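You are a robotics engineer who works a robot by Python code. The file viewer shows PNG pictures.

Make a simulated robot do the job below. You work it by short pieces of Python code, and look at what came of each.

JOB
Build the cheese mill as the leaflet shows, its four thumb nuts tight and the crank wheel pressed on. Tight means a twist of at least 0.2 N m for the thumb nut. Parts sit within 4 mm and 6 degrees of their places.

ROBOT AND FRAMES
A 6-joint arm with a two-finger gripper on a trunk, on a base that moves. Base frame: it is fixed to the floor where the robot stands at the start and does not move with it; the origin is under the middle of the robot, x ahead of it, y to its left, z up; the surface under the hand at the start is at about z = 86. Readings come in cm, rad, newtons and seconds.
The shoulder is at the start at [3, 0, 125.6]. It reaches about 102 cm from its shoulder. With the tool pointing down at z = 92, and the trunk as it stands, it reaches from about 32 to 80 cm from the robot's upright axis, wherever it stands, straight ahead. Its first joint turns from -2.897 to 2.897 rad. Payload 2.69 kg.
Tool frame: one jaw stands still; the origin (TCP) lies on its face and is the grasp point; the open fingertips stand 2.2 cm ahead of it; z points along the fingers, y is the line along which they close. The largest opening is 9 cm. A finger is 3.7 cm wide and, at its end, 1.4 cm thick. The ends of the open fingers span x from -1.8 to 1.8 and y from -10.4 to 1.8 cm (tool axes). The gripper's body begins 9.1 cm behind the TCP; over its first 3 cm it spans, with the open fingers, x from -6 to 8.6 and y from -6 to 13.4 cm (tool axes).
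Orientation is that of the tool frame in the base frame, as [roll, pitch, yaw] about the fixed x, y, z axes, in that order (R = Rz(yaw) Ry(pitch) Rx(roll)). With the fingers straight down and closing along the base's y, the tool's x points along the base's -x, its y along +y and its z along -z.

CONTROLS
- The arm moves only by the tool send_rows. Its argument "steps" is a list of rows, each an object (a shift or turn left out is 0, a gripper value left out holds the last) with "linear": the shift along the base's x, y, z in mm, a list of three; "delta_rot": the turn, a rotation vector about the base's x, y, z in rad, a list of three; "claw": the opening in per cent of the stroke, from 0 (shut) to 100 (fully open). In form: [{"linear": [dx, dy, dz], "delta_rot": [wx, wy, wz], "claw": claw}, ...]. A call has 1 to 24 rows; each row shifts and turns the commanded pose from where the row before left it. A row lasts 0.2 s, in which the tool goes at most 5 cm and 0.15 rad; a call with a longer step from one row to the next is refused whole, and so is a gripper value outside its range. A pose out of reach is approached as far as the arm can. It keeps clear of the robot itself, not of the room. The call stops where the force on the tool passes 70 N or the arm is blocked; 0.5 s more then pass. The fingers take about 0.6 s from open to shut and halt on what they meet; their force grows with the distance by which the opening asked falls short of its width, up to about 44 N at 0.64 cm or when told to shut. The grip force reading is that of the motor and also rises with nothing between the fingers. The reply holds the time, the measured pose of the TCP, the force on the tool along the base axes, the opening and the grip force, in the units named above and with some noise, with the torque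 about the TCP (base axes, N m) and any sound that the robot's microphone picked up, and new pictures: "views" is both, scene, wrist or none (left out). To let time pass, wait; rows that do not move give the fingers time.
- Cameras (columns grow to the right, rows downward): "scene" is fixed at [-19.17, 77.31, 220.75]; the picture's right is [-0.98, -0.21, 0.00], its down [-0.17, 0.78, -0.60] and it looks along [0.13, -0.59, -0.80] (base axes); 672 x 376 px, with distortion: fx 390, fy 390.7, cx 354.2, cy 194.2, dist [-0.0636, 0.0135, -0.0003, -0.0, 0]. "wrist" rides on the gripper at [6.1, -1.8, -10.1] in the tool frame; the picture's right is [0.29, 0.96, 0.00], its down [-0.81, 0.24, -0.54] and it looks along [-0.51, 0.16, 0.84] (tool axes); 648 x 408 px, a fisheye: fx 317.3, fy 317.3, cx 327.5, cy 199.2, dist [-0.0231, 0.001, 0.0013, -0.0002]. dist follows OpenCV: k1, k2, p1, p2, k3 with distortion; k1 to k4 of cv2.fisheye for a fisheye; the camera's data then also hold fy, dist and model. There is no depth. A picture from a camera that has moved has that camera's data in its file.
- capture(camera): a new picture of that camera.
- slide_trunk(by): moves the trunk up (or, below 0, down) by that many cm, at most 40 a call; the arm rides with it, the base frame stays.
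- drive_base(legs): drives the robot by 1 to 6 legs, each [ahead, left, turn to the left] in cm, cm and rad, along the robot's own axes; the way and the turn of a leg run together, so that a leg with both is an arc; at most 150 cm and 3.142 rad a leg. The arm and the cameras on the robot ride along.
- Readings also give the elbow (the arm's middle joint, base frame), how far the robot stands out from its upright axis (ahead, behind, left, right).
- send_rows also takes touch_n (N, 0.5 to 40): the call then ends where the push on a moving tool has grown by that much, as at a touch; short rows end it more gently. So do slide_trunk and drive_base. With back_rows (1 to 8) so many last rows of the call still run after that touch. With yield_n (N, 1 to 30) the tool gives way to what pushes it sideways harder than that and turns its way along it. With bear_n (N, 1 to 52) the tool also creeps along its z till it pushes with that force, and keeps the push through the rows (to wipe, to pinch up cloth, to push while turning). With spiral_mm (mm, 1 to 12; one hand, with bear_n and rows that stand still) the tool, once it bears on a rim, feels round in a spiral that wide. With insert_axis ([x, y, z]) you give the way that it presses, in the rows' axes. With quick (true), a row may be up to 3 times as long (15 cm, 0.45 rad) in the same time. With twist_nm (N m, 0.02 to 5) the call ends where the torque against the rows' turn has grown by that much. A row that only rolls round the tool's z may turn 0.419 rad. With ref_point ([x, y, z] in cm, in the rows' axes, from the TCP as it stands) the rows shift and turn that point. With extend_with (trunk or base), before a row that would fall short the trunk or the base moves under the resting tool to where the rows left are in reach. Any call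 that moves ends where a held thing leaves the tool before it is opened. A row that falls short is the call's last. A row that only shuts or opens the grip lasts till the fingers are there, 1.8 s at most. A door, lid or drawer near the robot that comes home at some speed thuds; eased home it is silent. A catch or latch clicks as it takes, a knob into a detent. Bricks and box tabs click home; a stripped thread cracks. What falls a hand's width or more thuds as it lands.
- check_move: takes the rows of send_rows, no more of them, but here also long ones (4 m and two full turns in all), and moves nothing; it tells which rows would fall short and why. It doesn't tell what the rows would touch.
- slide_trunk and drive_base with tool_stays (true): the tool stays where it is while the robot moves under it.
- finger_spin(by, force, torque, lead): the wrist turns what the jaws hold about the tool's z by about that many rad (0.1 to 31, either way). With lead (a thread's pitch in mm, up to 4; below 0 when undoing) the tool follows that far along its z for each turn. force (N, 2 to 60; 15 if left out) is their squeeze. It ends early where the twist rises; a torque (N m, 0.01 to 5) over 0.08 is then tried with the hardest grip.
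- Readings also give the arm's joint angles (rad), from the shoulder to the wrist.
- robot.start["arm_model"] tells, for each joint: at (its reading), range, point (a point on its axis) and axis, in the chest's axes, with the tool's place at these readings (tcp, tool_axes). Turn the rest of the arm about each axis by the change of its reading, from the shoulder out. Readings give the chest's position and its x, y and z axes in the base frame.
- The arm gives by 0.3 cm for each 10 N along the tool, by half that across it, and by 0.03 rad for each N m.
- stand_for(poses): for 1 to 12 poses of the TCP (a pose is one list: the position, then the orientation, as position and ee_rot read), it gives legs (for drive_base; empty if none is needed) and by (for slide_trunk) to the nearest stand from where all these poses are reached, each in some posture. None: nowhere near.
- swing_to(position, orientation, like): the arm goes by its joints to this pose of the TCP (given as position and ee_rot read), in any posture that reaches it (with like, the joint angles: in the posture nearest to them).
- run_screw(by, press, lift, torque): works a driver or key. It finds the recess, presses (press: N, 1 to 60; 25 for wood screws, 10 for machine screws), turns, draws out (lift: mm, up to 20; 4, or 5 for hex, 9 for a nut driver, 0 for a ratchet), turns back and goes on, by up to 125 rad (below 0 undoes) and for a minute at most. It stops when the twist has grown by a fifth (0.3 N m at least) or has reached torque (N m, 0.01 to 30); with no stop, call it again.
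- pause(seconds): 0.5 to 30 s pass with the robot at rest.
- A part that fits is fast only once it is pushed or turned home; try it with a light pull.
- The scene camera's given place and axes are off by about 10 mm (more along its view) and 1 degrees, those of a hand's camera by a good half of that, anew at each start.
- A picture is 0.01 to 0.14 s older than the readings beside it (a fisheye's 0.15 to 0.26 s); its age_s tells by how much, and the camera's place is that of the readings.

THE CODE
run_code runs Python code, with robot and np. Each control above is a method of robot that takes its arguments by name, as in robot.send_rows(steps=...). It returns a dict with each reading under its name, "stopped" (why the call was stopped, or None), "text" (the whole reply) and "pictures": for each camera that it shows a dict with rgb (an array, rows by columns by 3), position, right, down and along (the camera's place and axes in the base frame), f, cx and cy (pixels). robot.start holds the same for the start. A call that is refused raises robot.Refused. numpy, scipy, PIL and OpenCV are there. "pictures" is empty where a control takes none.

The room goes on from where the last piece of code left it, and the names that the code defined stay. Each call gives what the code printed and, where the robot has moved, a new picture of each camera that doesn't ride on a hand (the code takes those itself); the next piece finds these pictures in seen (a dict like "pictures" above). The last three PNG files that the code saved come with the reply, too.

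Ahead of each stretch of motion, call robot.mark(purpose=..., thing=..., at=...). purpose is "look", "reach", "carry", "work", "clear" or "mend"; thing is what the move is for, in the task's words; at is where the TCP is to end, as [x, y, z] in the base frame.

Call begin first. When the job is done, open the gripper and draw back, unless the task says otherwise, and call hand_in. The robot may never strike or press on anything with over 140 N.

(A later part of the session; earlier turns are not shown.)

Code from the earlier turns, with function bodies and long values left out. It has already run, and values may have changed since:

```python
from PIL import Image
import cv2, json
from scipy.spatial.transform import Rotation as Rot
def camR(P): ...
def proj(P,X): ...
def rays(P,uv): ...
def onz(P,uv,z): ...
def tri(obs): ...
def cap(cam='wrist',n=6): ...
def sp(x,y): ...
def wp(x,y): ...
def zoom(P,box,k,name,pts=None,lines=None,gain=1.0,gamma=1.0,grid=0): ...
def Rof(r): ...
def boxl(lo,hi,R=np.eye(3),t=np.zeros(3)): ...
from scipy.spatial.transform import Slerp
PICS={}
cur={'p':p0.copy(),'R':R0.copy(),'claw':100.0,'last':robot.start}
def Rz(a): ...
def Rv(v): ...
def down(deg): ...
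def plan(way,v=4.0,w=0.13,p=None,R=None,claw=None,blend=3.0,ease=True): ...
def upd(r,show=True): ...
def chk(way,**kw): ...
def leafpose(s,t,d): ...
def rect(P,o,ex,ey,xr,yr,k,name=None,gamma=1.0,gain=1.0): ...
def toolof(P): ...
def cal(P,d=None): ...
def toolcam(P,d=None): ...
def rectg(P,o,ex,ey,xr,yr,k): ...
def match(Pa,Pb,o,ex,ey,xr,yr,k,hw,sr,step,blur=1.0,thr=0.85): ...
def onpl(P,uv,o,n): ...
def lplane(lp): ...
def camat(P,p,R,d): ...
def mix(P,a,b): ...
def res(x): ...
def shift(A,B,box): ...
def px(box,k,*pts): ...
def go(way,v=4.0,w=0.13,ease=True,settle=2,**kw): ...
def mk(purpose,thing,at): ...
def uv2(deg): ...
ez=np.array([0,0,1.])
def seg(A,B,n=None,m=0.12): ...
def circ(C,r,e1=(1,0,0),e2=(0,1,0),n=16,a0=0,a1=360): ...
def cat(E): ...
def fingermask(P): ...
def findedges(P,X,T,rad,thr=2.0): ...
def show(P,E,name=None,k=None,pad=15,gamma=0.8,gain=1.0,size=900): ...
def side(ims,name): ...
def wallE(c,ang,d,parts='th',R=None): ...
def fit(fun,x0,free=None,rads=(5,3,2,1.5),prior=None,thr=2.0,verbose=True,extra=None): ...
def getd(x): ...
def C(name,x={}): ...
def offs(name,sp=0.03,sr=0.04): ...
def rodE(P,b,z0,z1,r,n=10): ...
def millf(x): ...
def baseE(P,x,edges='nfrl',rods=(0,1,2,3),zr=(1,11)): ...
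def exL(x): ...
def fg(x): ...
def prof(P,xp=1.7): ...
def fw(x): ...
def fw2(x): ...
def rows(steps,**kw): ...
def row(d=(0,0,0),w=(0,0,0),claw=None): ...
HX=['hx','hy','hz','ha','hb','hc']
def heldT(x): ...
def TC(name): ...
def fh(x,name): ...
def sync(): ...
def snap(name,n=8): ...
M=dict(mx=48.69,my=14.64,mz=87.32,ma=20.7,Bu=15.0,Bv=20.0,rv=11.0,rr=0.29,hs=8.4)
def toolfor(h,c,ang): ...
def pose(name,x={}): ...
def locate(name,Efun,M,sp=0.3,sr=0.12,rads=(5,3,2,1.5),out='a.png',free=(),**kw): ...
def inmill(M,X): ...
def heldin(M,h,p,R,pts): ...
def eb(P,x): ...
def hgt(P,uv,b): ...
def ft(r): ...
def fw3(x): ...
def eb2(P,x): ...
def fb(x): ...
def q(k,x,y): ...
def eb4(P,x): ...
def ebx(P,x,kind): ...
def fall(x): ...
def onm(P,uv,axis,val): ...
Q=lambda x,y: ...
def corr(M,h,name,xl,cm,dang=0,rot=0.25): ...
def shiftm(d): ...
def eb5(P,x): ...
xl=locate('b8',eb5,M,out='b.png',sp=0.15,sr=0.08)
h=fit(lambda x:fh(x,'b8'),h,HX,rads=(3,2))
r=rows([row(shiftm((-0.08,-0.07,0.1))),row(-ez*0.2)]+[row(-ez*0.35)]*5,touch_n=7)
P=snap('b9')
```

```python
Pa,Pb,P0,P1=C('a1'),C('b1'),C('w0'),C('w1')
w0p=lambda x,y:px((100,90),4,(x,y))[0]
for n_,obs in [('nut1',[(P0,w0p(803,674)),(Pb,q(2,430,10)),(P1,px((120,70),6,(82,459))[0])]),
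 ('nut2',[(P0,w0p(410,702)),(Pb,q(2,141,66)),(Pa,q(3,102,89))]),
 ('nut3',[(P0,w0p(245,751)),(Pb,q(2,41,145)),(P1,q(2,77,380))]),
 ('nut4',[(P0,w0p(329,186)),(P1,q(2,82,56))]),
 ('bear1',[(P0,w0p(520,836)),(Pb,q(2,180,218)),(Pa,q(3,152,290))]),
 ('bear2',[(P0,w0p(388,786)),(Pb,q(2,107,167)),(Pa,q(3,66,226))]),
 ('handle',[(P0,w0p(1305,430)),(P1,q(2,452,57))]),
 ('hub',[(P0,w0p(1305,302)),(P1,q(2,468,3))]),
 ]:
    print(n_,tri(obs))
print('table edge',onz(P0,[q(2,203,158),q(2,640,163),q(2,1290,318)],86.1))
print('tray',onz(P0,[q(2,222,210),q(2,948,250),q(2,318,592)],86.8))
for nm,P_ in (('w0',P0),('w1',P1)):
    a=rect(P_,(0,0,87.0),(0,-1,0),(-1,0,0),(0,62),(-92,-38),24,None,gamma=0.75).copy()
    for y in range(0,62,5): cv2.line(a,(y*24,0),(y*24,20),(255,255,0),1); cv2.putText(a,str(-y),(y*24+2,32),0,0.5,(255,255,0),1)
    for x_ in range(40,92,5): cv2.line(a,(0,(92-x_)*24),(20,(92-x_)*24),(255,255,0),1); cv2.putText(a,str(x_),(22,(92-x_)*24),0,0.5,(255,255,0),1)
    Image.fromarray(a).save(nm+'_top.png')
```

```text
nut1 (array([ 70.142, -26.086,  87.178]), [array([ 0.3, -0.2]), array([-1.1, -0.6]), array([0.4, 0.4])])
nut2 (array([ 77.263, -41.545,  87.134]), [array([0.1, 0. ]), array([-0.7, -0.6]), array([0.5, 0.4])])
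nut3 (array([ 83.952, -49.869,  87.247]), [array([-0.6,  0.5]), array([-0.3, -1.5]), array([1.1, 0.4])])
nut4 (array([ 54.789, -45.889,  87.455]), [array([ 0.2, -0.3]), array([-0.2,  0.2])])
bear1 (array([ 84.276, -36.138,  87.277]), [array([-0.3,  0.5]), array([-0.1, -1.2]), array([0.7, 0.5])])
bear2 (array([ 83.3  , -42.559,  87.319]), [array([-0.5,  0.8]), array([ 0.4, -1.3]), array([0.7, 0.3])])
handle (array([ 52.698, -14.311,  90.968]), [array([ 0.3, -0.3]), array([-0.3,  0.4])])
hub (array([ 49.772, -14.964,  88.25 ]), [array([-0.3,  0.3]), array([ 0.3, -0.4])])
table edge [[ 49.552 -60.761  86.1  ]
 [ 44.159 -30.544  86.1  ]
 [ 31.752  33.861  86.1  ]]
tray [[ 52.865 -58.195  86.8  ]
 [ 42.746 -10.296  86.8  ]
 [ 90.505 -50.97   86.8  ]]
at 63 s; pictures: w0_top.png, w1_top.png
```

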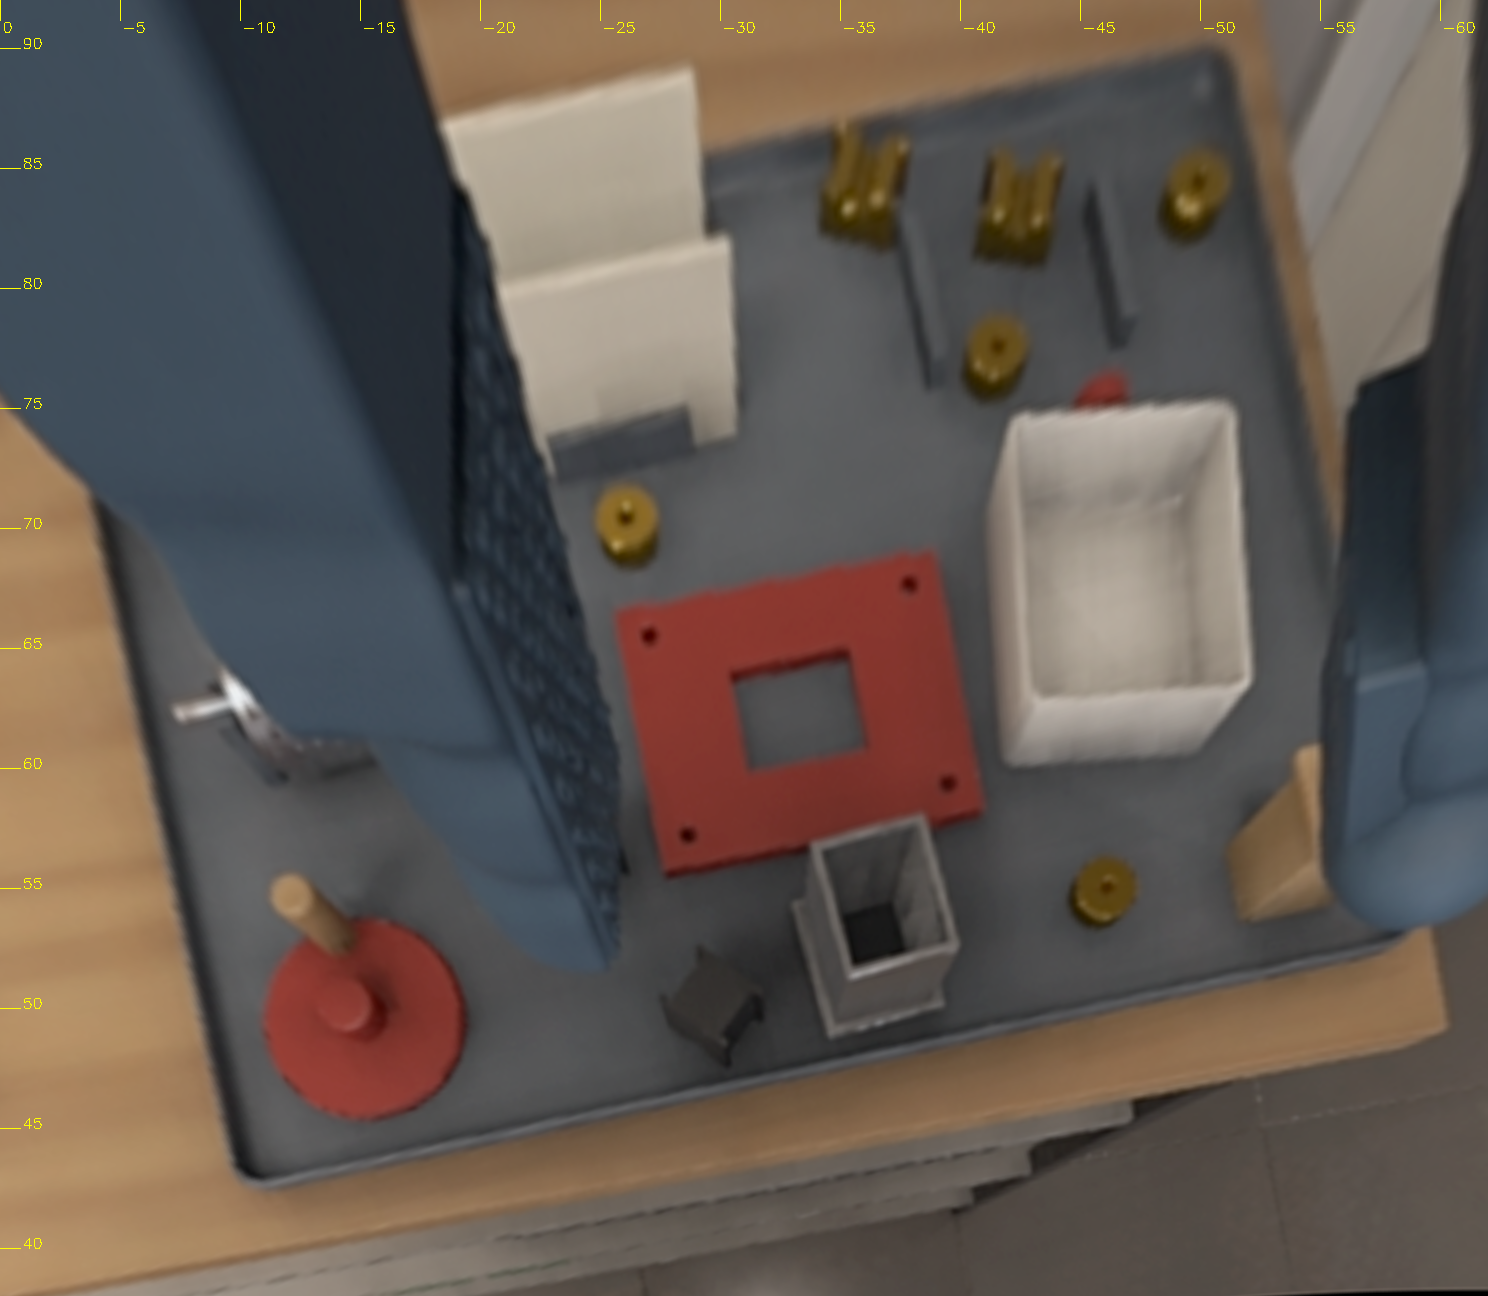

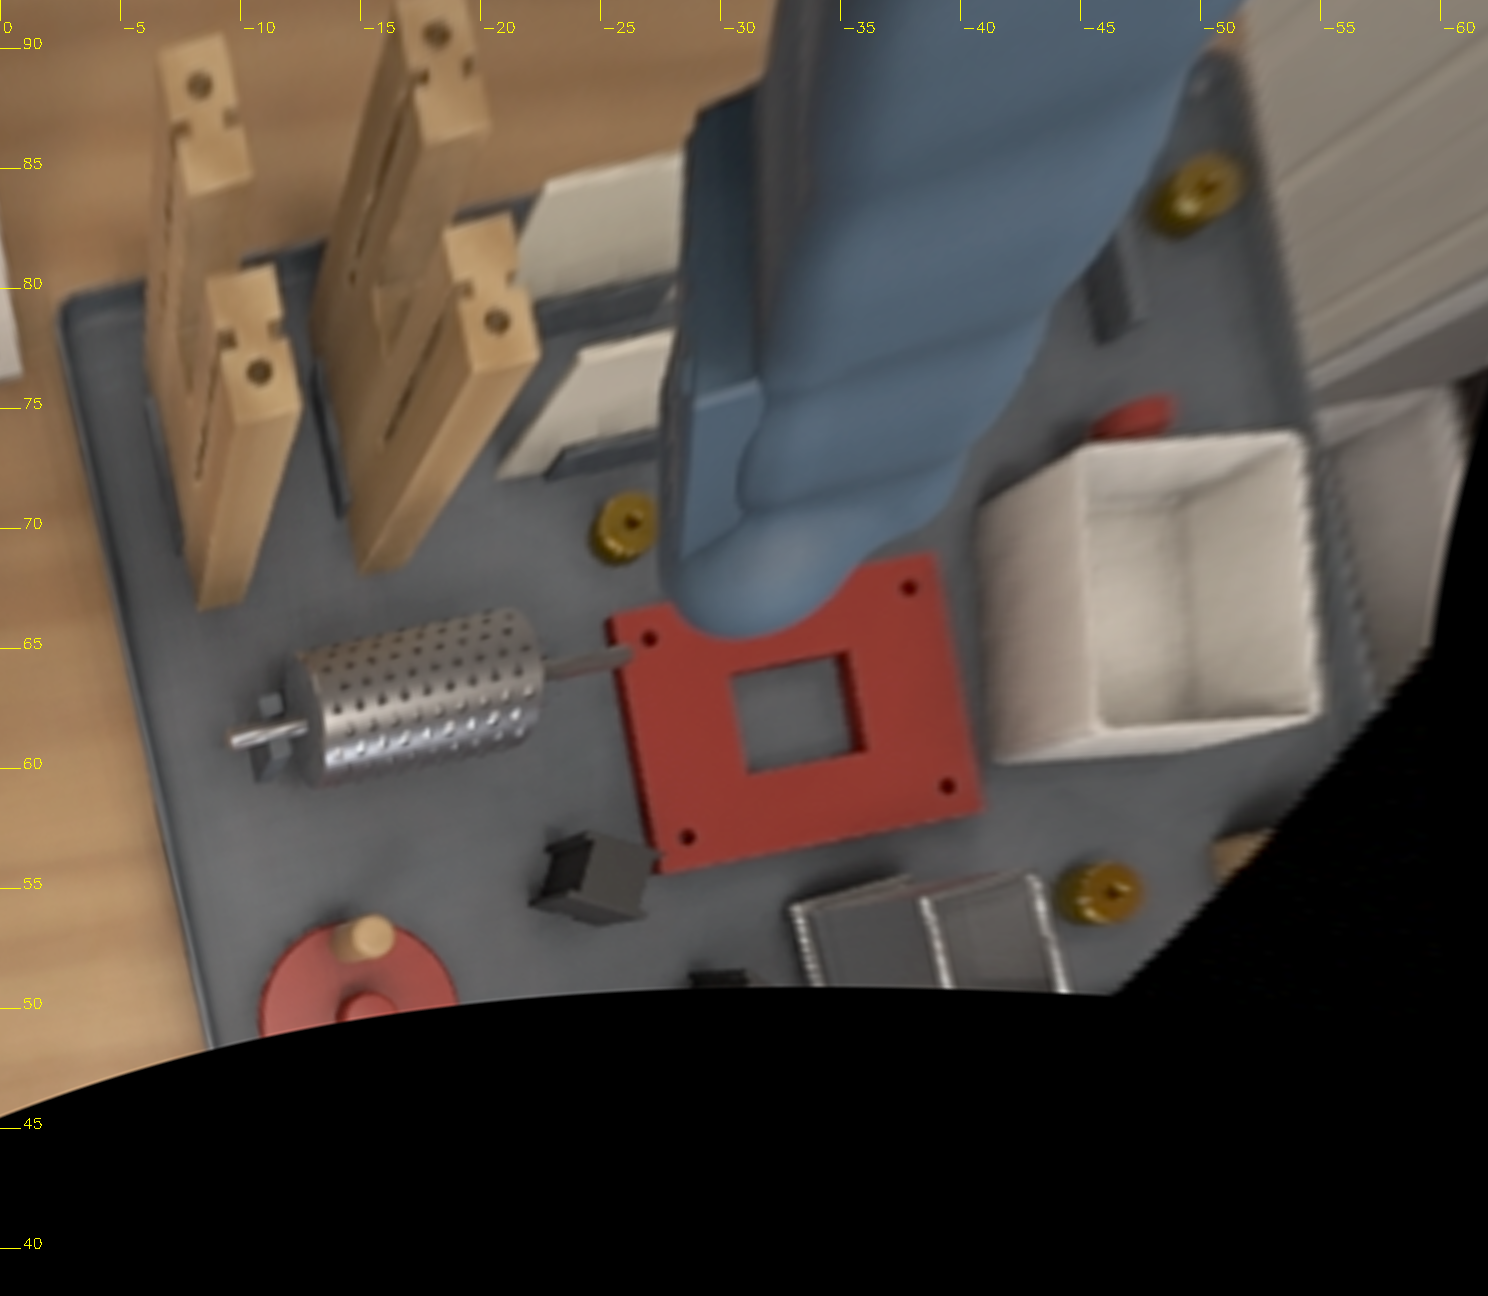

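```python
ims=[zoom(PICS[n_],(180,110,300,270),5,None,gamma=0.55) for n_ in ('a1','a2','a4')]
side(ims,'a.png')
zoom(PICS['l1'],(50,95,150,250),7,'b.png',gamma=0.45);
```

```text
at 63 s; pictures: a.png, b.png
```

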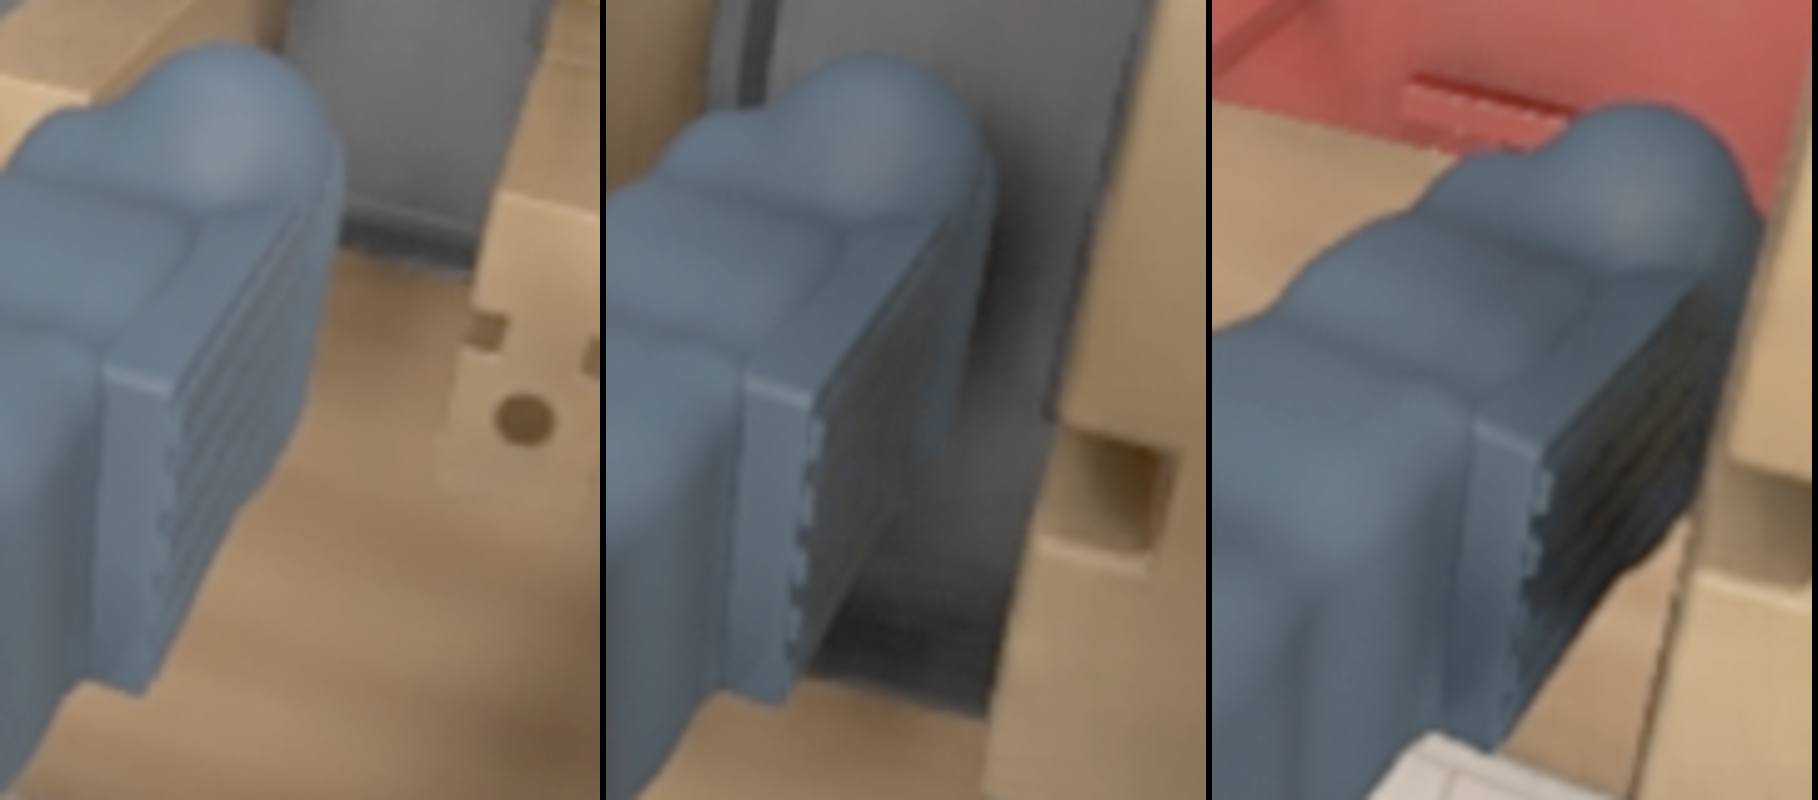

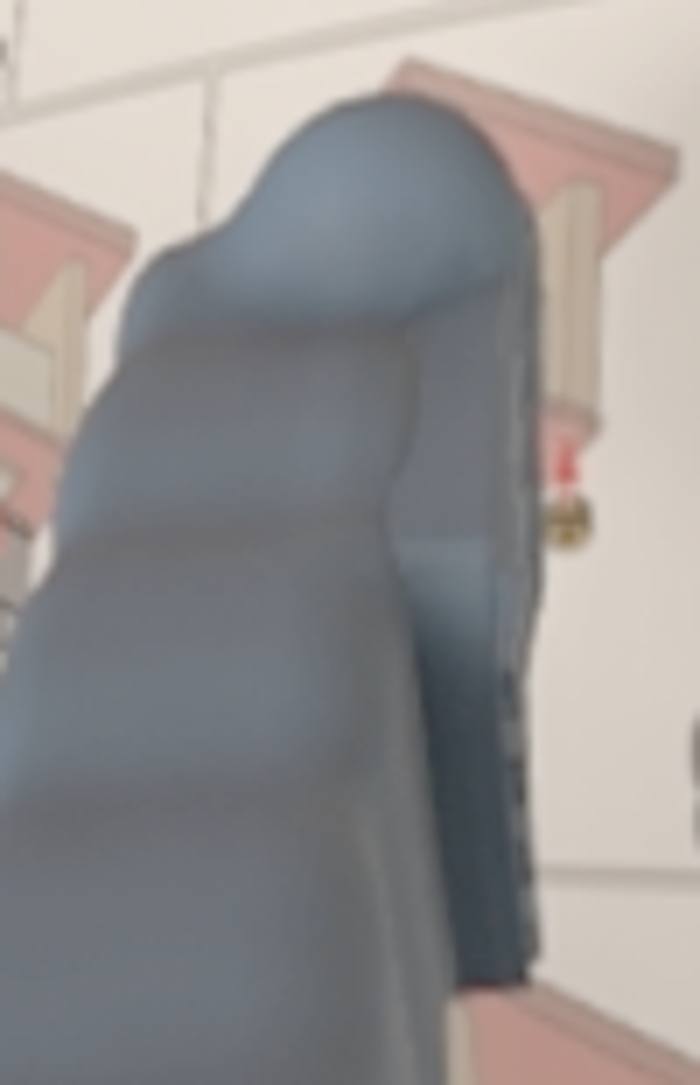

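```python
def sym(P,un,uf):
    T=toolcam(P); c=T['position']; r1=rays(T,un)[0]; r2=rays(T,uf)[0]*[-1,1,1]; c2=c*[-1,1,1]
    A=np.zeros((3,3));b=np.zeros(3)
    for cc,r in ((c,r1),(c2,r2)): Mx=np.eye(3)-np.outer(r,r); A+=Mx; b+=Mx@cc
    X=np.linalg.solve(A,b); return X,np.linalg.norm(np.cross(X-c,r1))
bx=(180,110)
for n_,off,pts in (('a1',0,[((168,388),(142,693)),((343,160),(300,425))]),('a2',606,[((812,398),(783,706)),((997,180),(944,455))]),('a4',1212,[((1542,452),(1494,753)),((1762,235),(1695,500))])):
    for a_,b_ in pts: print(n_,PICS[n_]['gw'],sym(PICS[n_],px(bx,5,(a_[0]-off,a_[1])),px(bx,5,(b_[0]-off,b_[1]))))
def onx(P,uv,xp): return onpl(toolcam(P),np.atleast_2d(uv),np.array([xp,0,0.]),np.array([1.,0,0]))
for xp in (1.2,1.5,1.8): print(xp,onx(PICS['a4'],px(bx,5,(1645-1212,102),(1720-1212,145),(1762-1212,235)),xp))
print(onx(PICS['a4'],q(2,224,662),1.9))
```

```text
a1 3.72 (array([ 1.315, -4.099, -2.609]), np.float64(0.006025793727075486))
a1 3.72 (array([ 1.34 , -3.814,  1.301]), np.float64(0.025926197505253396))
a2 3.36 (array([ 1.329, -3.83 , -2.63 ]), np.float64(0.014430223986001611))
a2 3.36 (array([ 1.382, -3.368,  1.05 ]), np.float64(0.008528299227476777))
a4 1.91 (array([ 1.309, -2.978, -2.835]), np.float64(0.003897831621687528))
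a4 1.91 (array([ 1.342, -1.986,  0.868]), np.float64(0.007364442736609196))
1.2 [[ 1.2   -3.408  3.43 ]
 [ 1.2   -2.58   2.845]
 [ 1.2   -1.992  1.172]]
1.5 [[ 1.5   -3.335  2.668]
 [ 1.5   -2.551  2.114]
 [ 1.5   -1.995  0.531]]
1.8 [[ 1.8   -3.263  1.906]
 [ 1.8   -2.523  1.384]
 [ 1.8   -1.998 -0.11 ]]
[[ 1.9   -4.361 -8.514]]
at 63 s; pictures: none, as the robot has not moved
```

```python
side([zoom(PICS[n_],(305,140,385,330),7,None,gamma=0.45) for n_ in ('w1','l1','b1')],'a.png')
```

```text
at 63 s; pictures: a.png
```

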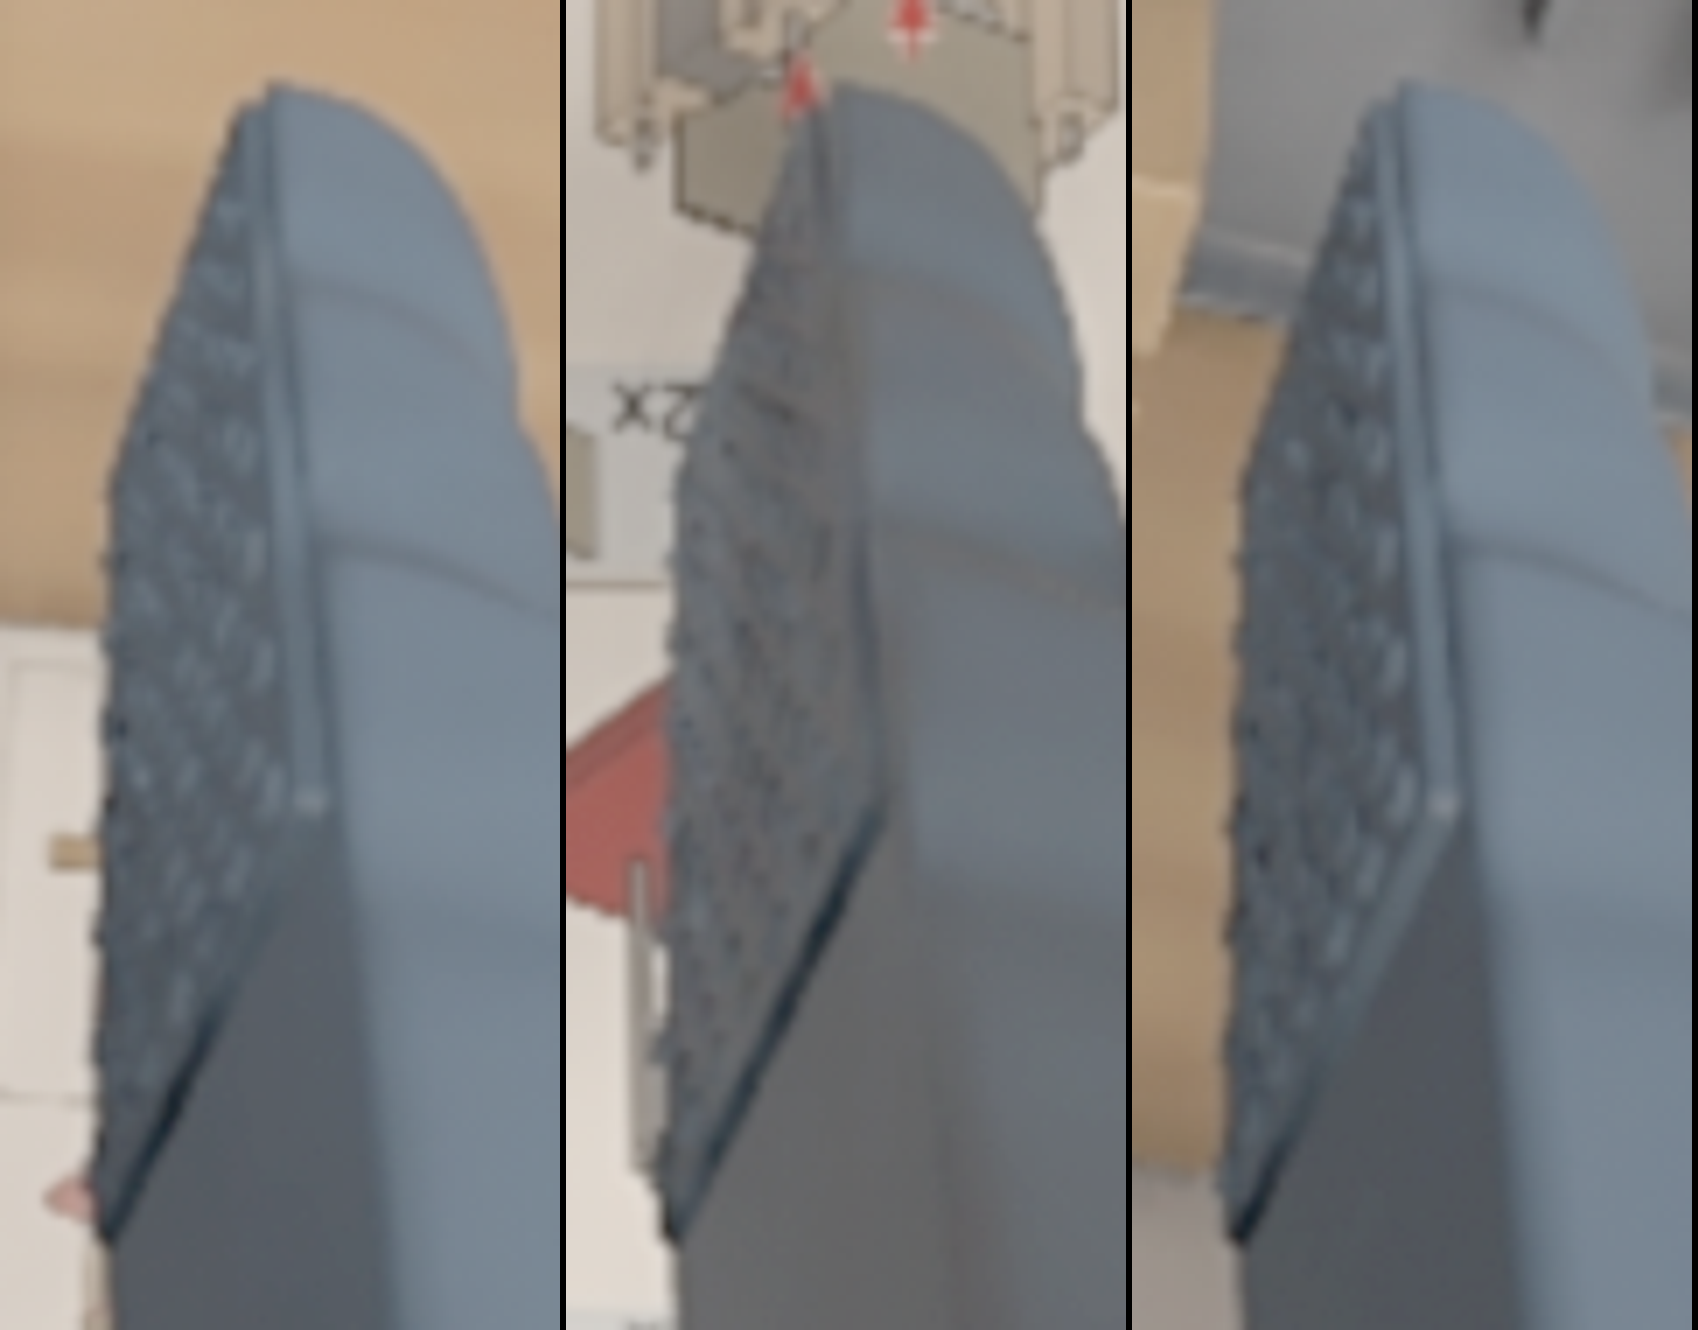

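```python
bx=(305,140)
print(sym(P1,px(bx,7,(240,110)),px(bx,7,(112,470))), sym(P1,px(bx,7,(300,805)),px(bx,7,(103,1225))))
print(onx(P1,px(bx,7,(272,82),(400,130),(480,250)),1.6))
def pz(p,R): return [float(x) for x in p]+[float(x) for x in Rot.from_matrix(R).as_euler('xyz')]
f=millf(M)
ps=[pz((84,-50,88.4),down(0)),pz((85.7,-36.4,88.4),down(-100)),pz((84.7,-42.8,88.4),down(-100)),pz((84.7,-42.8,100),down(-100)),pz(f(0,7,104),down(20.85)),pz(f(0,0,26),down(20.85)),pz(f(4.2,6.5,16),down(20.85))]
r=robot.stand_for(poses=ps); print(r['text'])
```

```text
(array([1.432, 0.098, 2.144]), np.float64(0.009450486034464484)) (array([ 1.413,  0.146, -4.354]), np.float64(0.0007313992589128996))
[[1.6   0.276 2.338]
 [1.6   1.133 2.146]
 [1.6   1.485 0.682]]
legs: None
by: None
at 63 s; pictures: scene
```

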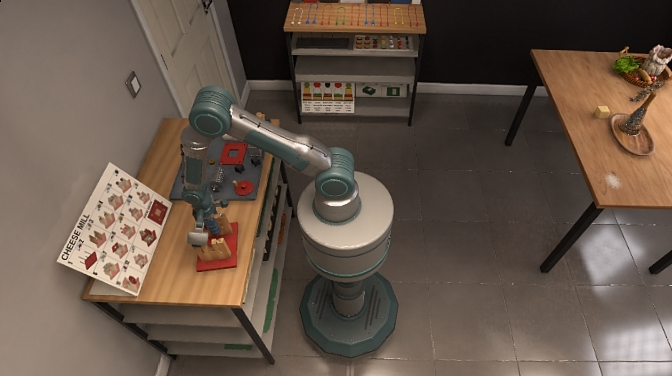

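```python
u,v=uv2(M['ma']); p=cur['p'].copy()
mk('clear','side wall',p+ez*13)
go([(p+v*0.35+ez*0.1,None,40),(p+v*0.35+ez*13.5,None,45)],v=3.5,settle=0) if False else None
rows([row(ez*0.1,claw=34),row(v*0.35,claw=42),row(ez*2.0),row(ez*4),row(ez*4),row(ez*2.5),row(ez*0.9)])
mk('reach','bearing',cur['p']+[10.5,-31.5,0])
r=robot.drive_base(legs=[[10.5,-31.5,0]]); upd(r); sync(); print(r['text'])
r=robot.pause(seconds=0.5); upd(r); sync()
P=snap('c0'); zoom(P,(0,0,648,408),3,'a.png',gamma=0.8);
```

```text
t 65.0 p [49.93, 10.6, 106.82] rot [3.139, -0.002, -2.778] F [-0.4, 0.2, -0.8] T [0.01, 0.03, 0.0] w 3.79 ff 0.1 stop None
    joints allow a turn about the tool's z of: [3.142, -2.793]
    tool [ 50.079  10.59  106.785]
t 67.5 p [60.6, -20.29, 106.74] rot [3.139, -0.002, -2.776] F [0.0, 0.7, 0.4] T [0.01, 0.01, 0.01] w 3.79 ff 0.1 stop None
time: 67.5
position: [60.6, -20.29, 106.74]
ee_rot: [3.139, -0.002, -2.776]
force: [0.0, 0.7, 0.4]
ft_torque: [0.01, 0.01, 0.01]
grip_width: 3.79
finger_force: 0.1
joint angles: [-0.222, 0.508, 0.0, 2.023, 0.002, 0.609, -0.143]
elbow: [36.03, -26.02, 159.44]
trunk travel left (down, up): [-32.5, 21.5]
robot x, y, heading: [10.76, -31.14, 0.005]
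stands out: [55.8, 27.0, 27.0, 27.0]
chest position: [10.88, -30.95, 125.59]
chest axes: [[1.0, 0.0018, -0.003], [-0.0018, 1.0, -0.0005], [0.003, 0.0005, 1.0]]
t 68.0 p [60.56, -20.25, 106.74] rot [3.139, -0.002, -2.776] F [-0.9, -0.2, 1.1] T [0.03, -0.03, 0.0] w 3.79 ff 0.1 stop None
    mean force: [0.23, -0.16, -0.55]
at 68 s; pictures: scene, a.png
```

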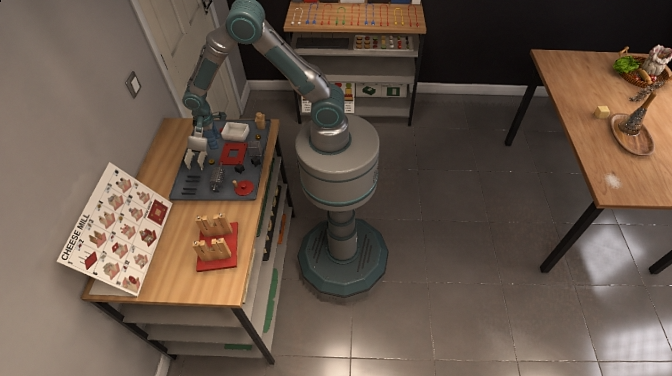

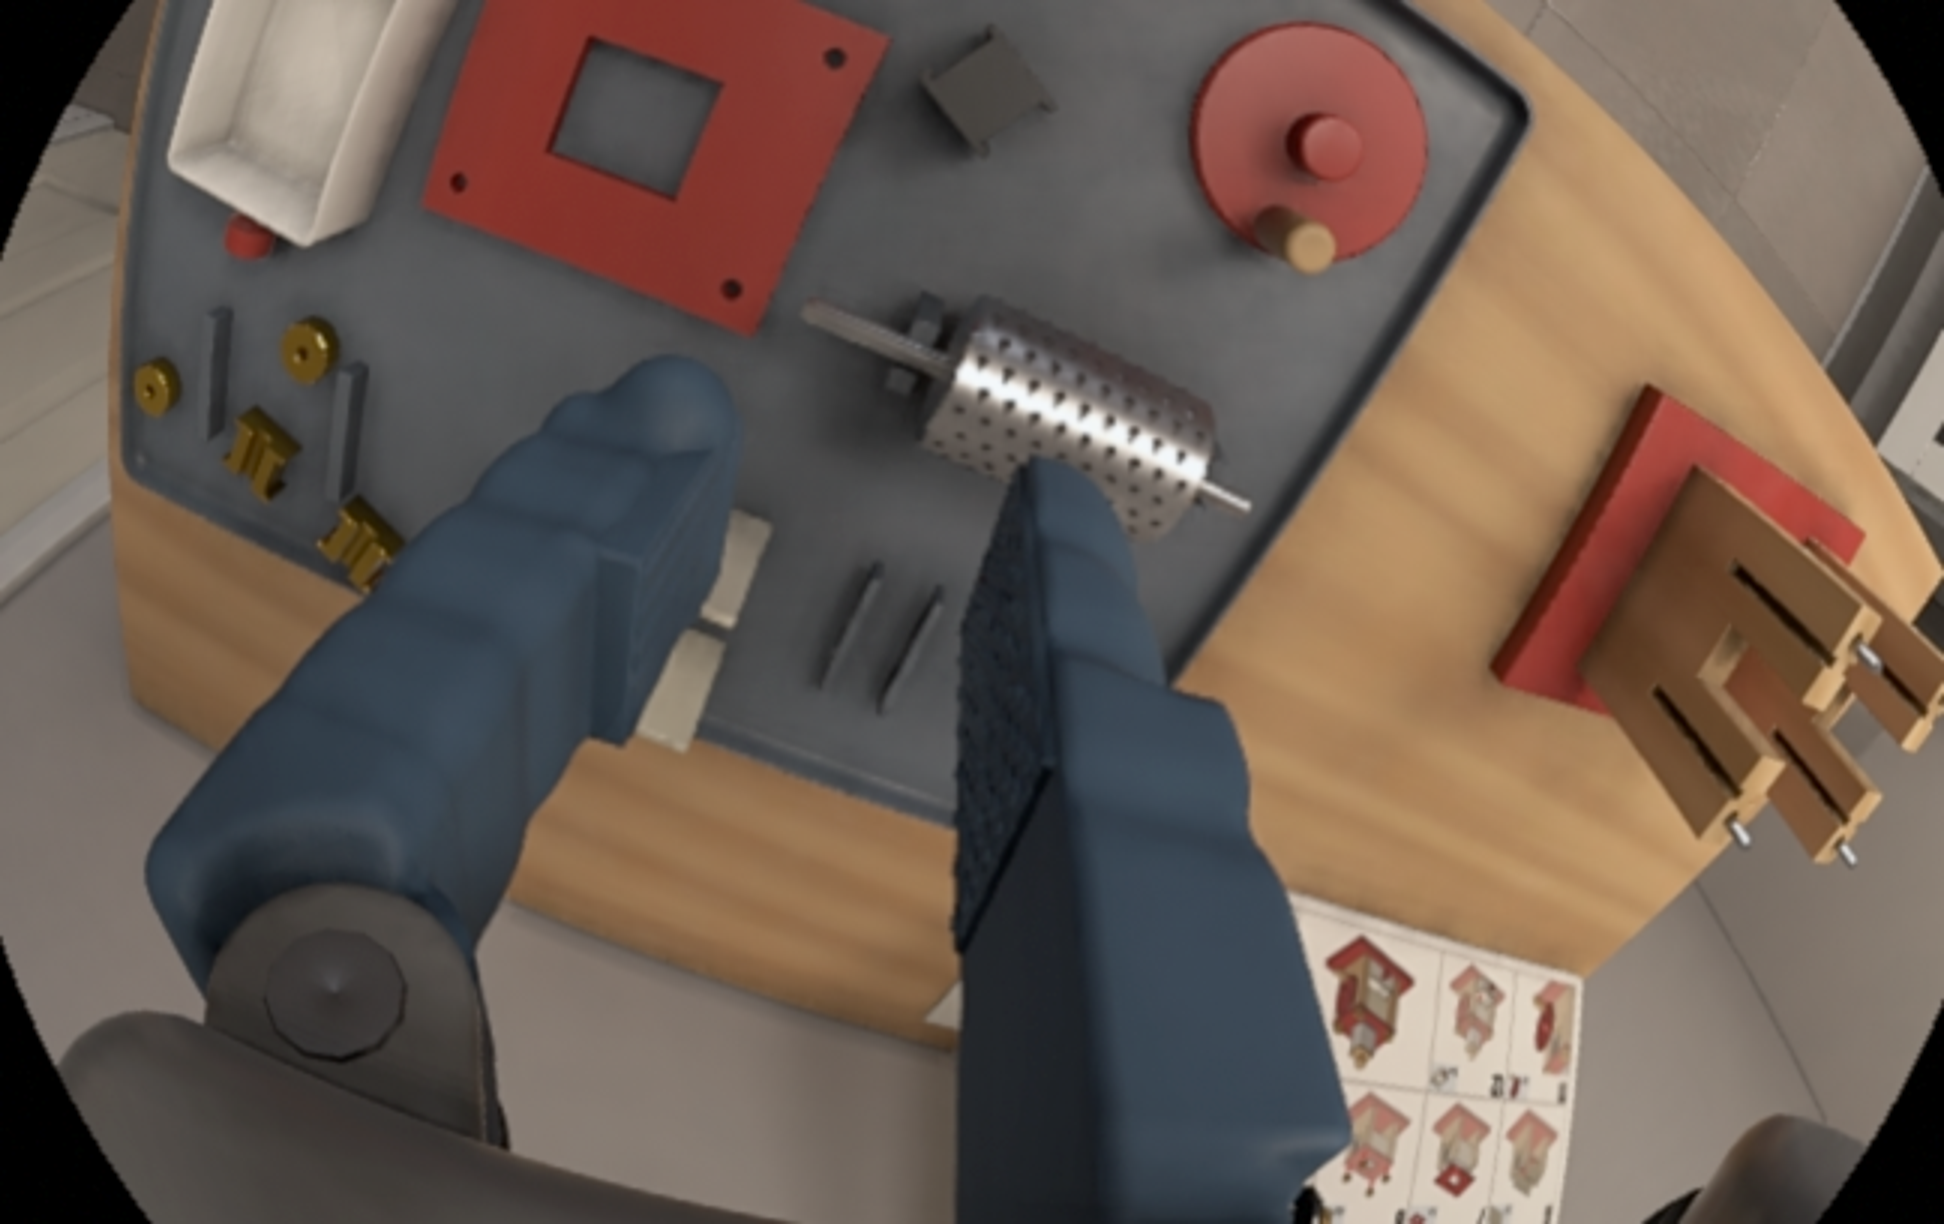

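```python
Pc=C('c0')
def lidE(c,ang,x,R=None,holes=(0,1,2,3),outer='nfrl',inner='nfrl'):
    u,v=uv2(ang); w=ez
    if R is not None: u,v,w=R.T
    f=lambda a,b,z=0:np.array(c)+u*a+v*b+w*z; E=[]
    for key,a,b in ((outer,x['Lu']/2,x['Lv']/2),(inner,x['Hu']/2,x['Hv']/2)):
        if 'n' in key: E.append(seg(f(-a,-b),f(-a,b),12,0.06))
        if 'f' in key: E.append(seg(f(a,-b),f(a,b),12,0.06))
        if 'r' in key: E.append(seg(f(-a,-b),f(a,-b),12,0.06))
        if 'l' in key: E.append(seg(f(-a,b),f(a,b),12,0.06))
    for i in holes:
        s,t=[(-1,-1),(1,-1),(-1,1),(1,1)][i]; E.append(circ(f(s*4.2,t*5.49),x['lr'],u,v,12))
    return E
Ld=dict(lx=62.3,ly=-33.3,lz=86.85,la=11.3,Lu=11.0,Lv=13.4,Hu=4.2,Hv=5.0,lr=0.38)
def fl(x,names=('w0','w1')): return [(C(n_,x),lidE((x['lx'],x['ly'],x['lz']),x['la'],x)) for n_ in names]
Ld=fit(fl,Ld,rads=(5,3,2,1.5))
L2=fit(lambda x:fl(x,('c0',)),Ld,['lx','ly','lz','la'],rads=(6,3,2))
L3=fit(lambda x:fl(x,('c0',)),L2,rads=(2,1.5))
a=show(*fl(L3,('c0',))[0],size=700)
b=zoom(Pc,(30,90,150,210),7,None,gamma=0.6); side([a,b],'a.png')
side([zoom(C('b1'),(10,15,125,135),8,None,gamma=0.6),zoom(Pc,(295,0,365,62),10,None,gamma=0.5)],'b.png')
rect(Pc,(0,0,87.3),(0,-1,0),(-1,0,0),(32,54),(-92,-72),50,'c.png',gamma=0.65);
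```

```text
lx=62.363(0.01) ly=-33.252(0.01) lz=87.019(0.02) la=11.027(0.08) Lu=11.101(0.03) Lv=13.671(0.02) Hu=4.317(0.02) Hv=5.103(0.02) lr=0.311(0.01) | n [144, 135] med 0.21
lx=62.465(0.01) ly=-33.135(0.01) lz=86.976(0.03) la=11.092(0.08) | n [118] med 0.12
lx=62.435(0.01) ly=-33.099(0.01) lz=87.107(0.05) la=11.088(0.07) Lu=11.010(0.03) Lv=13.589(0.03) Hu=4.297(0.02) Hv=5.101(0.02) lr=0.335(0.01) | n [118] med 0.05
at 68 s; pictures: a.png, b.png, c.png
```

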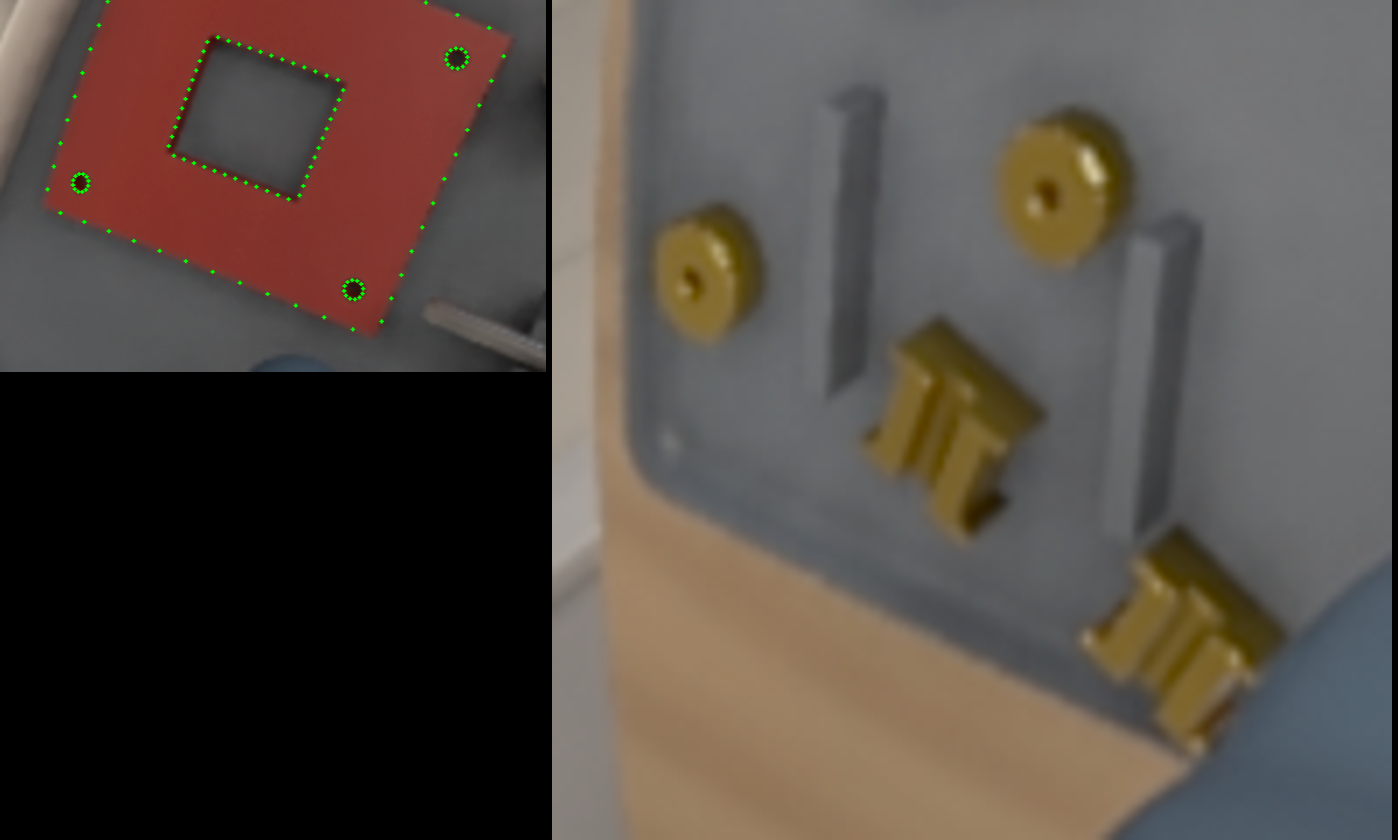

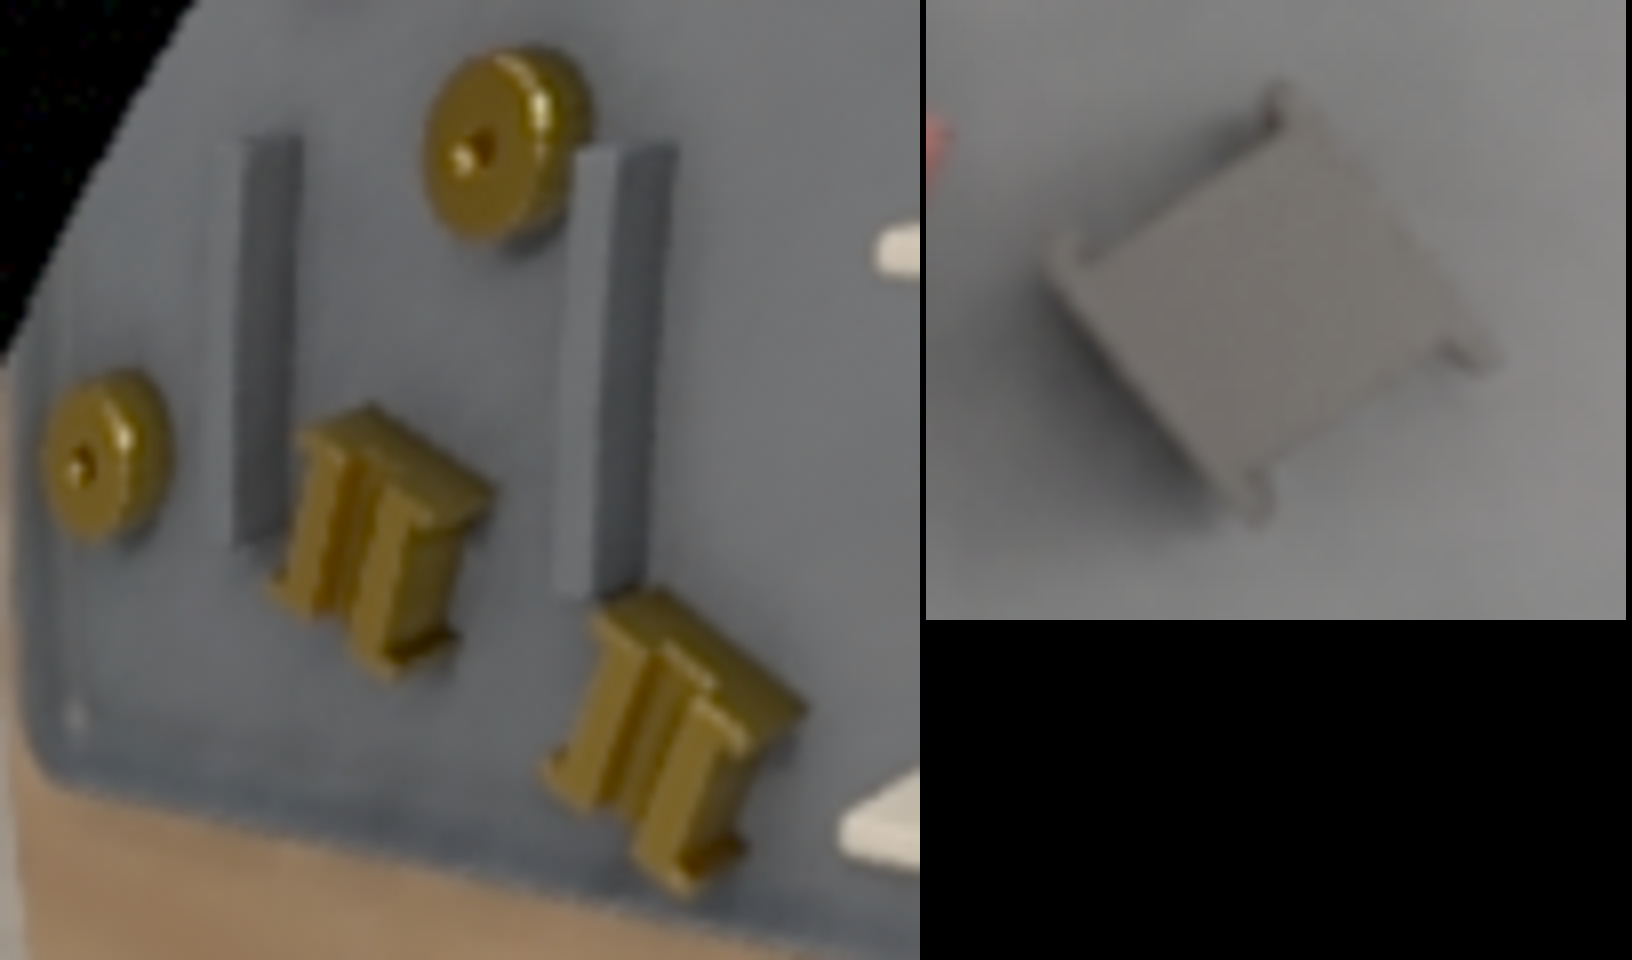

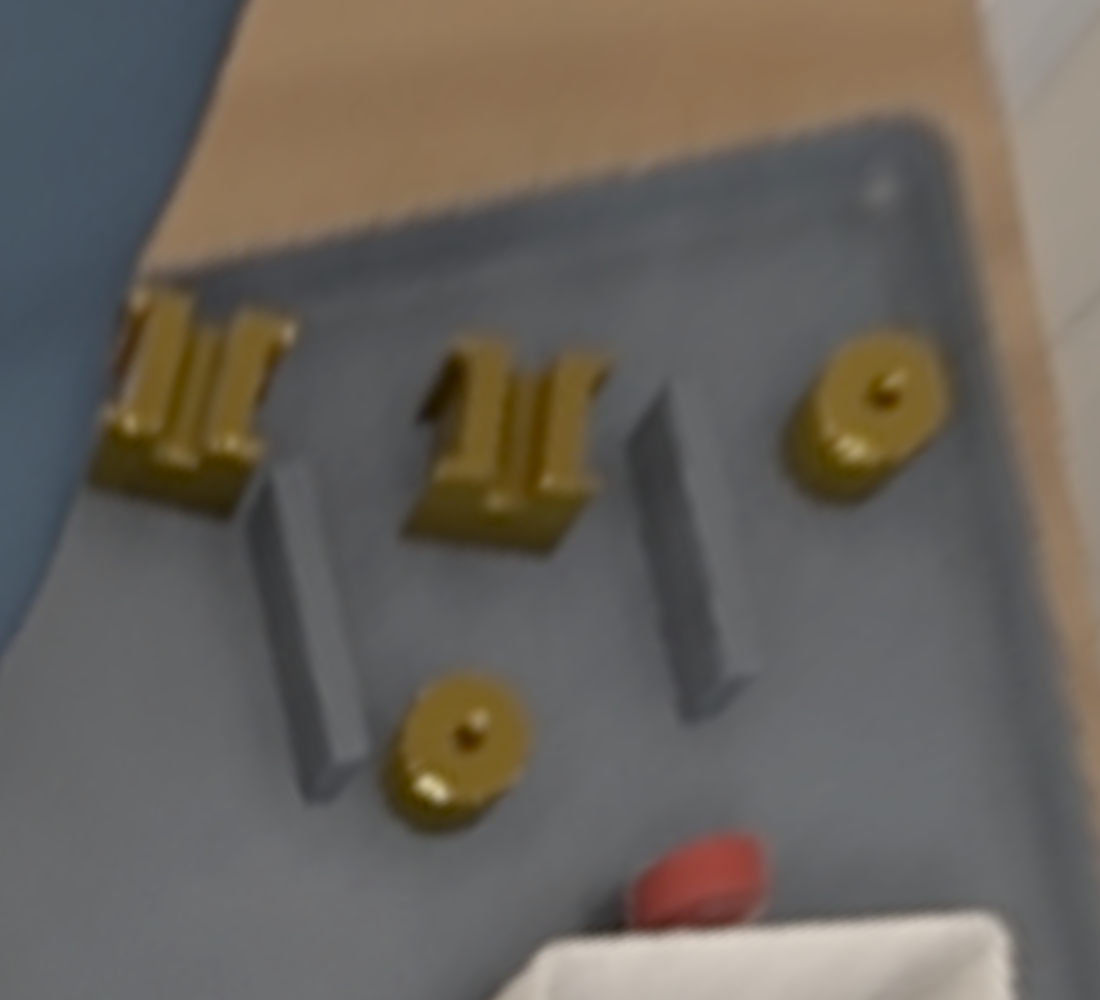

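```python
def plan(way,v=4.0,w=0.13,p=None,R=None,claw=None,blend=3.0,ease=True):
    p=cur['p'] if p is None else p; R=cur['R'] if R is None else R; c=cur['claw'] if claw is None else claw
    P=[np.array(p,float)];Rs=[R];C_=[c]
    for q_ in way:
        q_=list(q_)+[None]*(3-len(q_))
        P.append(P[-1] if q_[0] is None else np.array(q_[0],float)); Rs.append(Rs[-1] if q_[1] is None else q_[1]); C_.append(C_[-1] if q_[2] is None else q_[2])
    T=[0]
    for i in range(1,len(P)):
        a=np.linalg.norm(Rot.from_matrix(Rs[i]@Rs[i-1].T).as_rotvec())
        T.append(T[-1]+max(np.linalg.norm(P[i]-P[i-1])/v,a/w,1e-3))
    T=np.array(T); tot=T[-1]
    if ease and tot>1.5:
        tail=[0.6,0.28,0.08] if v>1.5 else [0.5]
        m=max(0,int(np.ceil(tot-0.55-sum(tail)))); wt=np.array([0.55]+[1]*m+tail)
    else: wt=np.ones(max(1,int(np.ceil(tot))))
    n=len(wt); ts=np.r_[0,np.cumsum(wt)]/wt.sum()*tot; ts[-1]=tot
    sl=Slerp(T,Rot.from_matrix(np.array(Rs))); P=np.array(P)
    pp=np.c_[[np.interp(ts,T,P[:,k]) for k in range(3)]].T; rr=sl(np.clip(ts,0,tot)); cc=np.interp(ts,T,C_)
    out=[]
    for i in range(1,n+1):
        r={'linear':[float(x) for x in (pp[i]-pp[i-1])*10],'delta_rot':[float(x) for x in (rr[i]*rr[i-1].inv()).as_rotvec()]}
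        if abs(cc[i]-cc[i-1])>1e-6: r['claw']=float(cc[i])
        out.append(r)
    return out,P[-1],Rs[-1],C_[-1]
b2=np.array([83.4,-42.5,87.4]); u,v=uv2(82)
mk('reach','bearing',b2+v*1.7+ez*1.1)
go([(np.array([76,-38,101]),down(70),47),(b2+v*1.9+ez*6.5,down(82),47)])
P=snap('c1'); zoom(P,(0,0,648,408),3,'a.png',gamma=0.75);
```

```text
t 71.4 p [81.45, -42.12, 93.84] rot [3.139, 0.005, -1.713] F [0.4, -0.2, 0.1] T [0.0, -0.01, -0.02] w 4.21 ff 0.0 stop None
    mean force: [0.0, 0.14, -0.03] | joints allow a turn about the tool's z of: [4.538, -1.396]
    tool [ 81.441 -42.079  93.829] err [-0.08  0.16 -0.07] [ 0.26  0.19 -0.14] q [0.166, 1.108, 0.0, 1.197, 0.003, 0.834, -1.595]
at 71 s; pictures: scene, a.png
```

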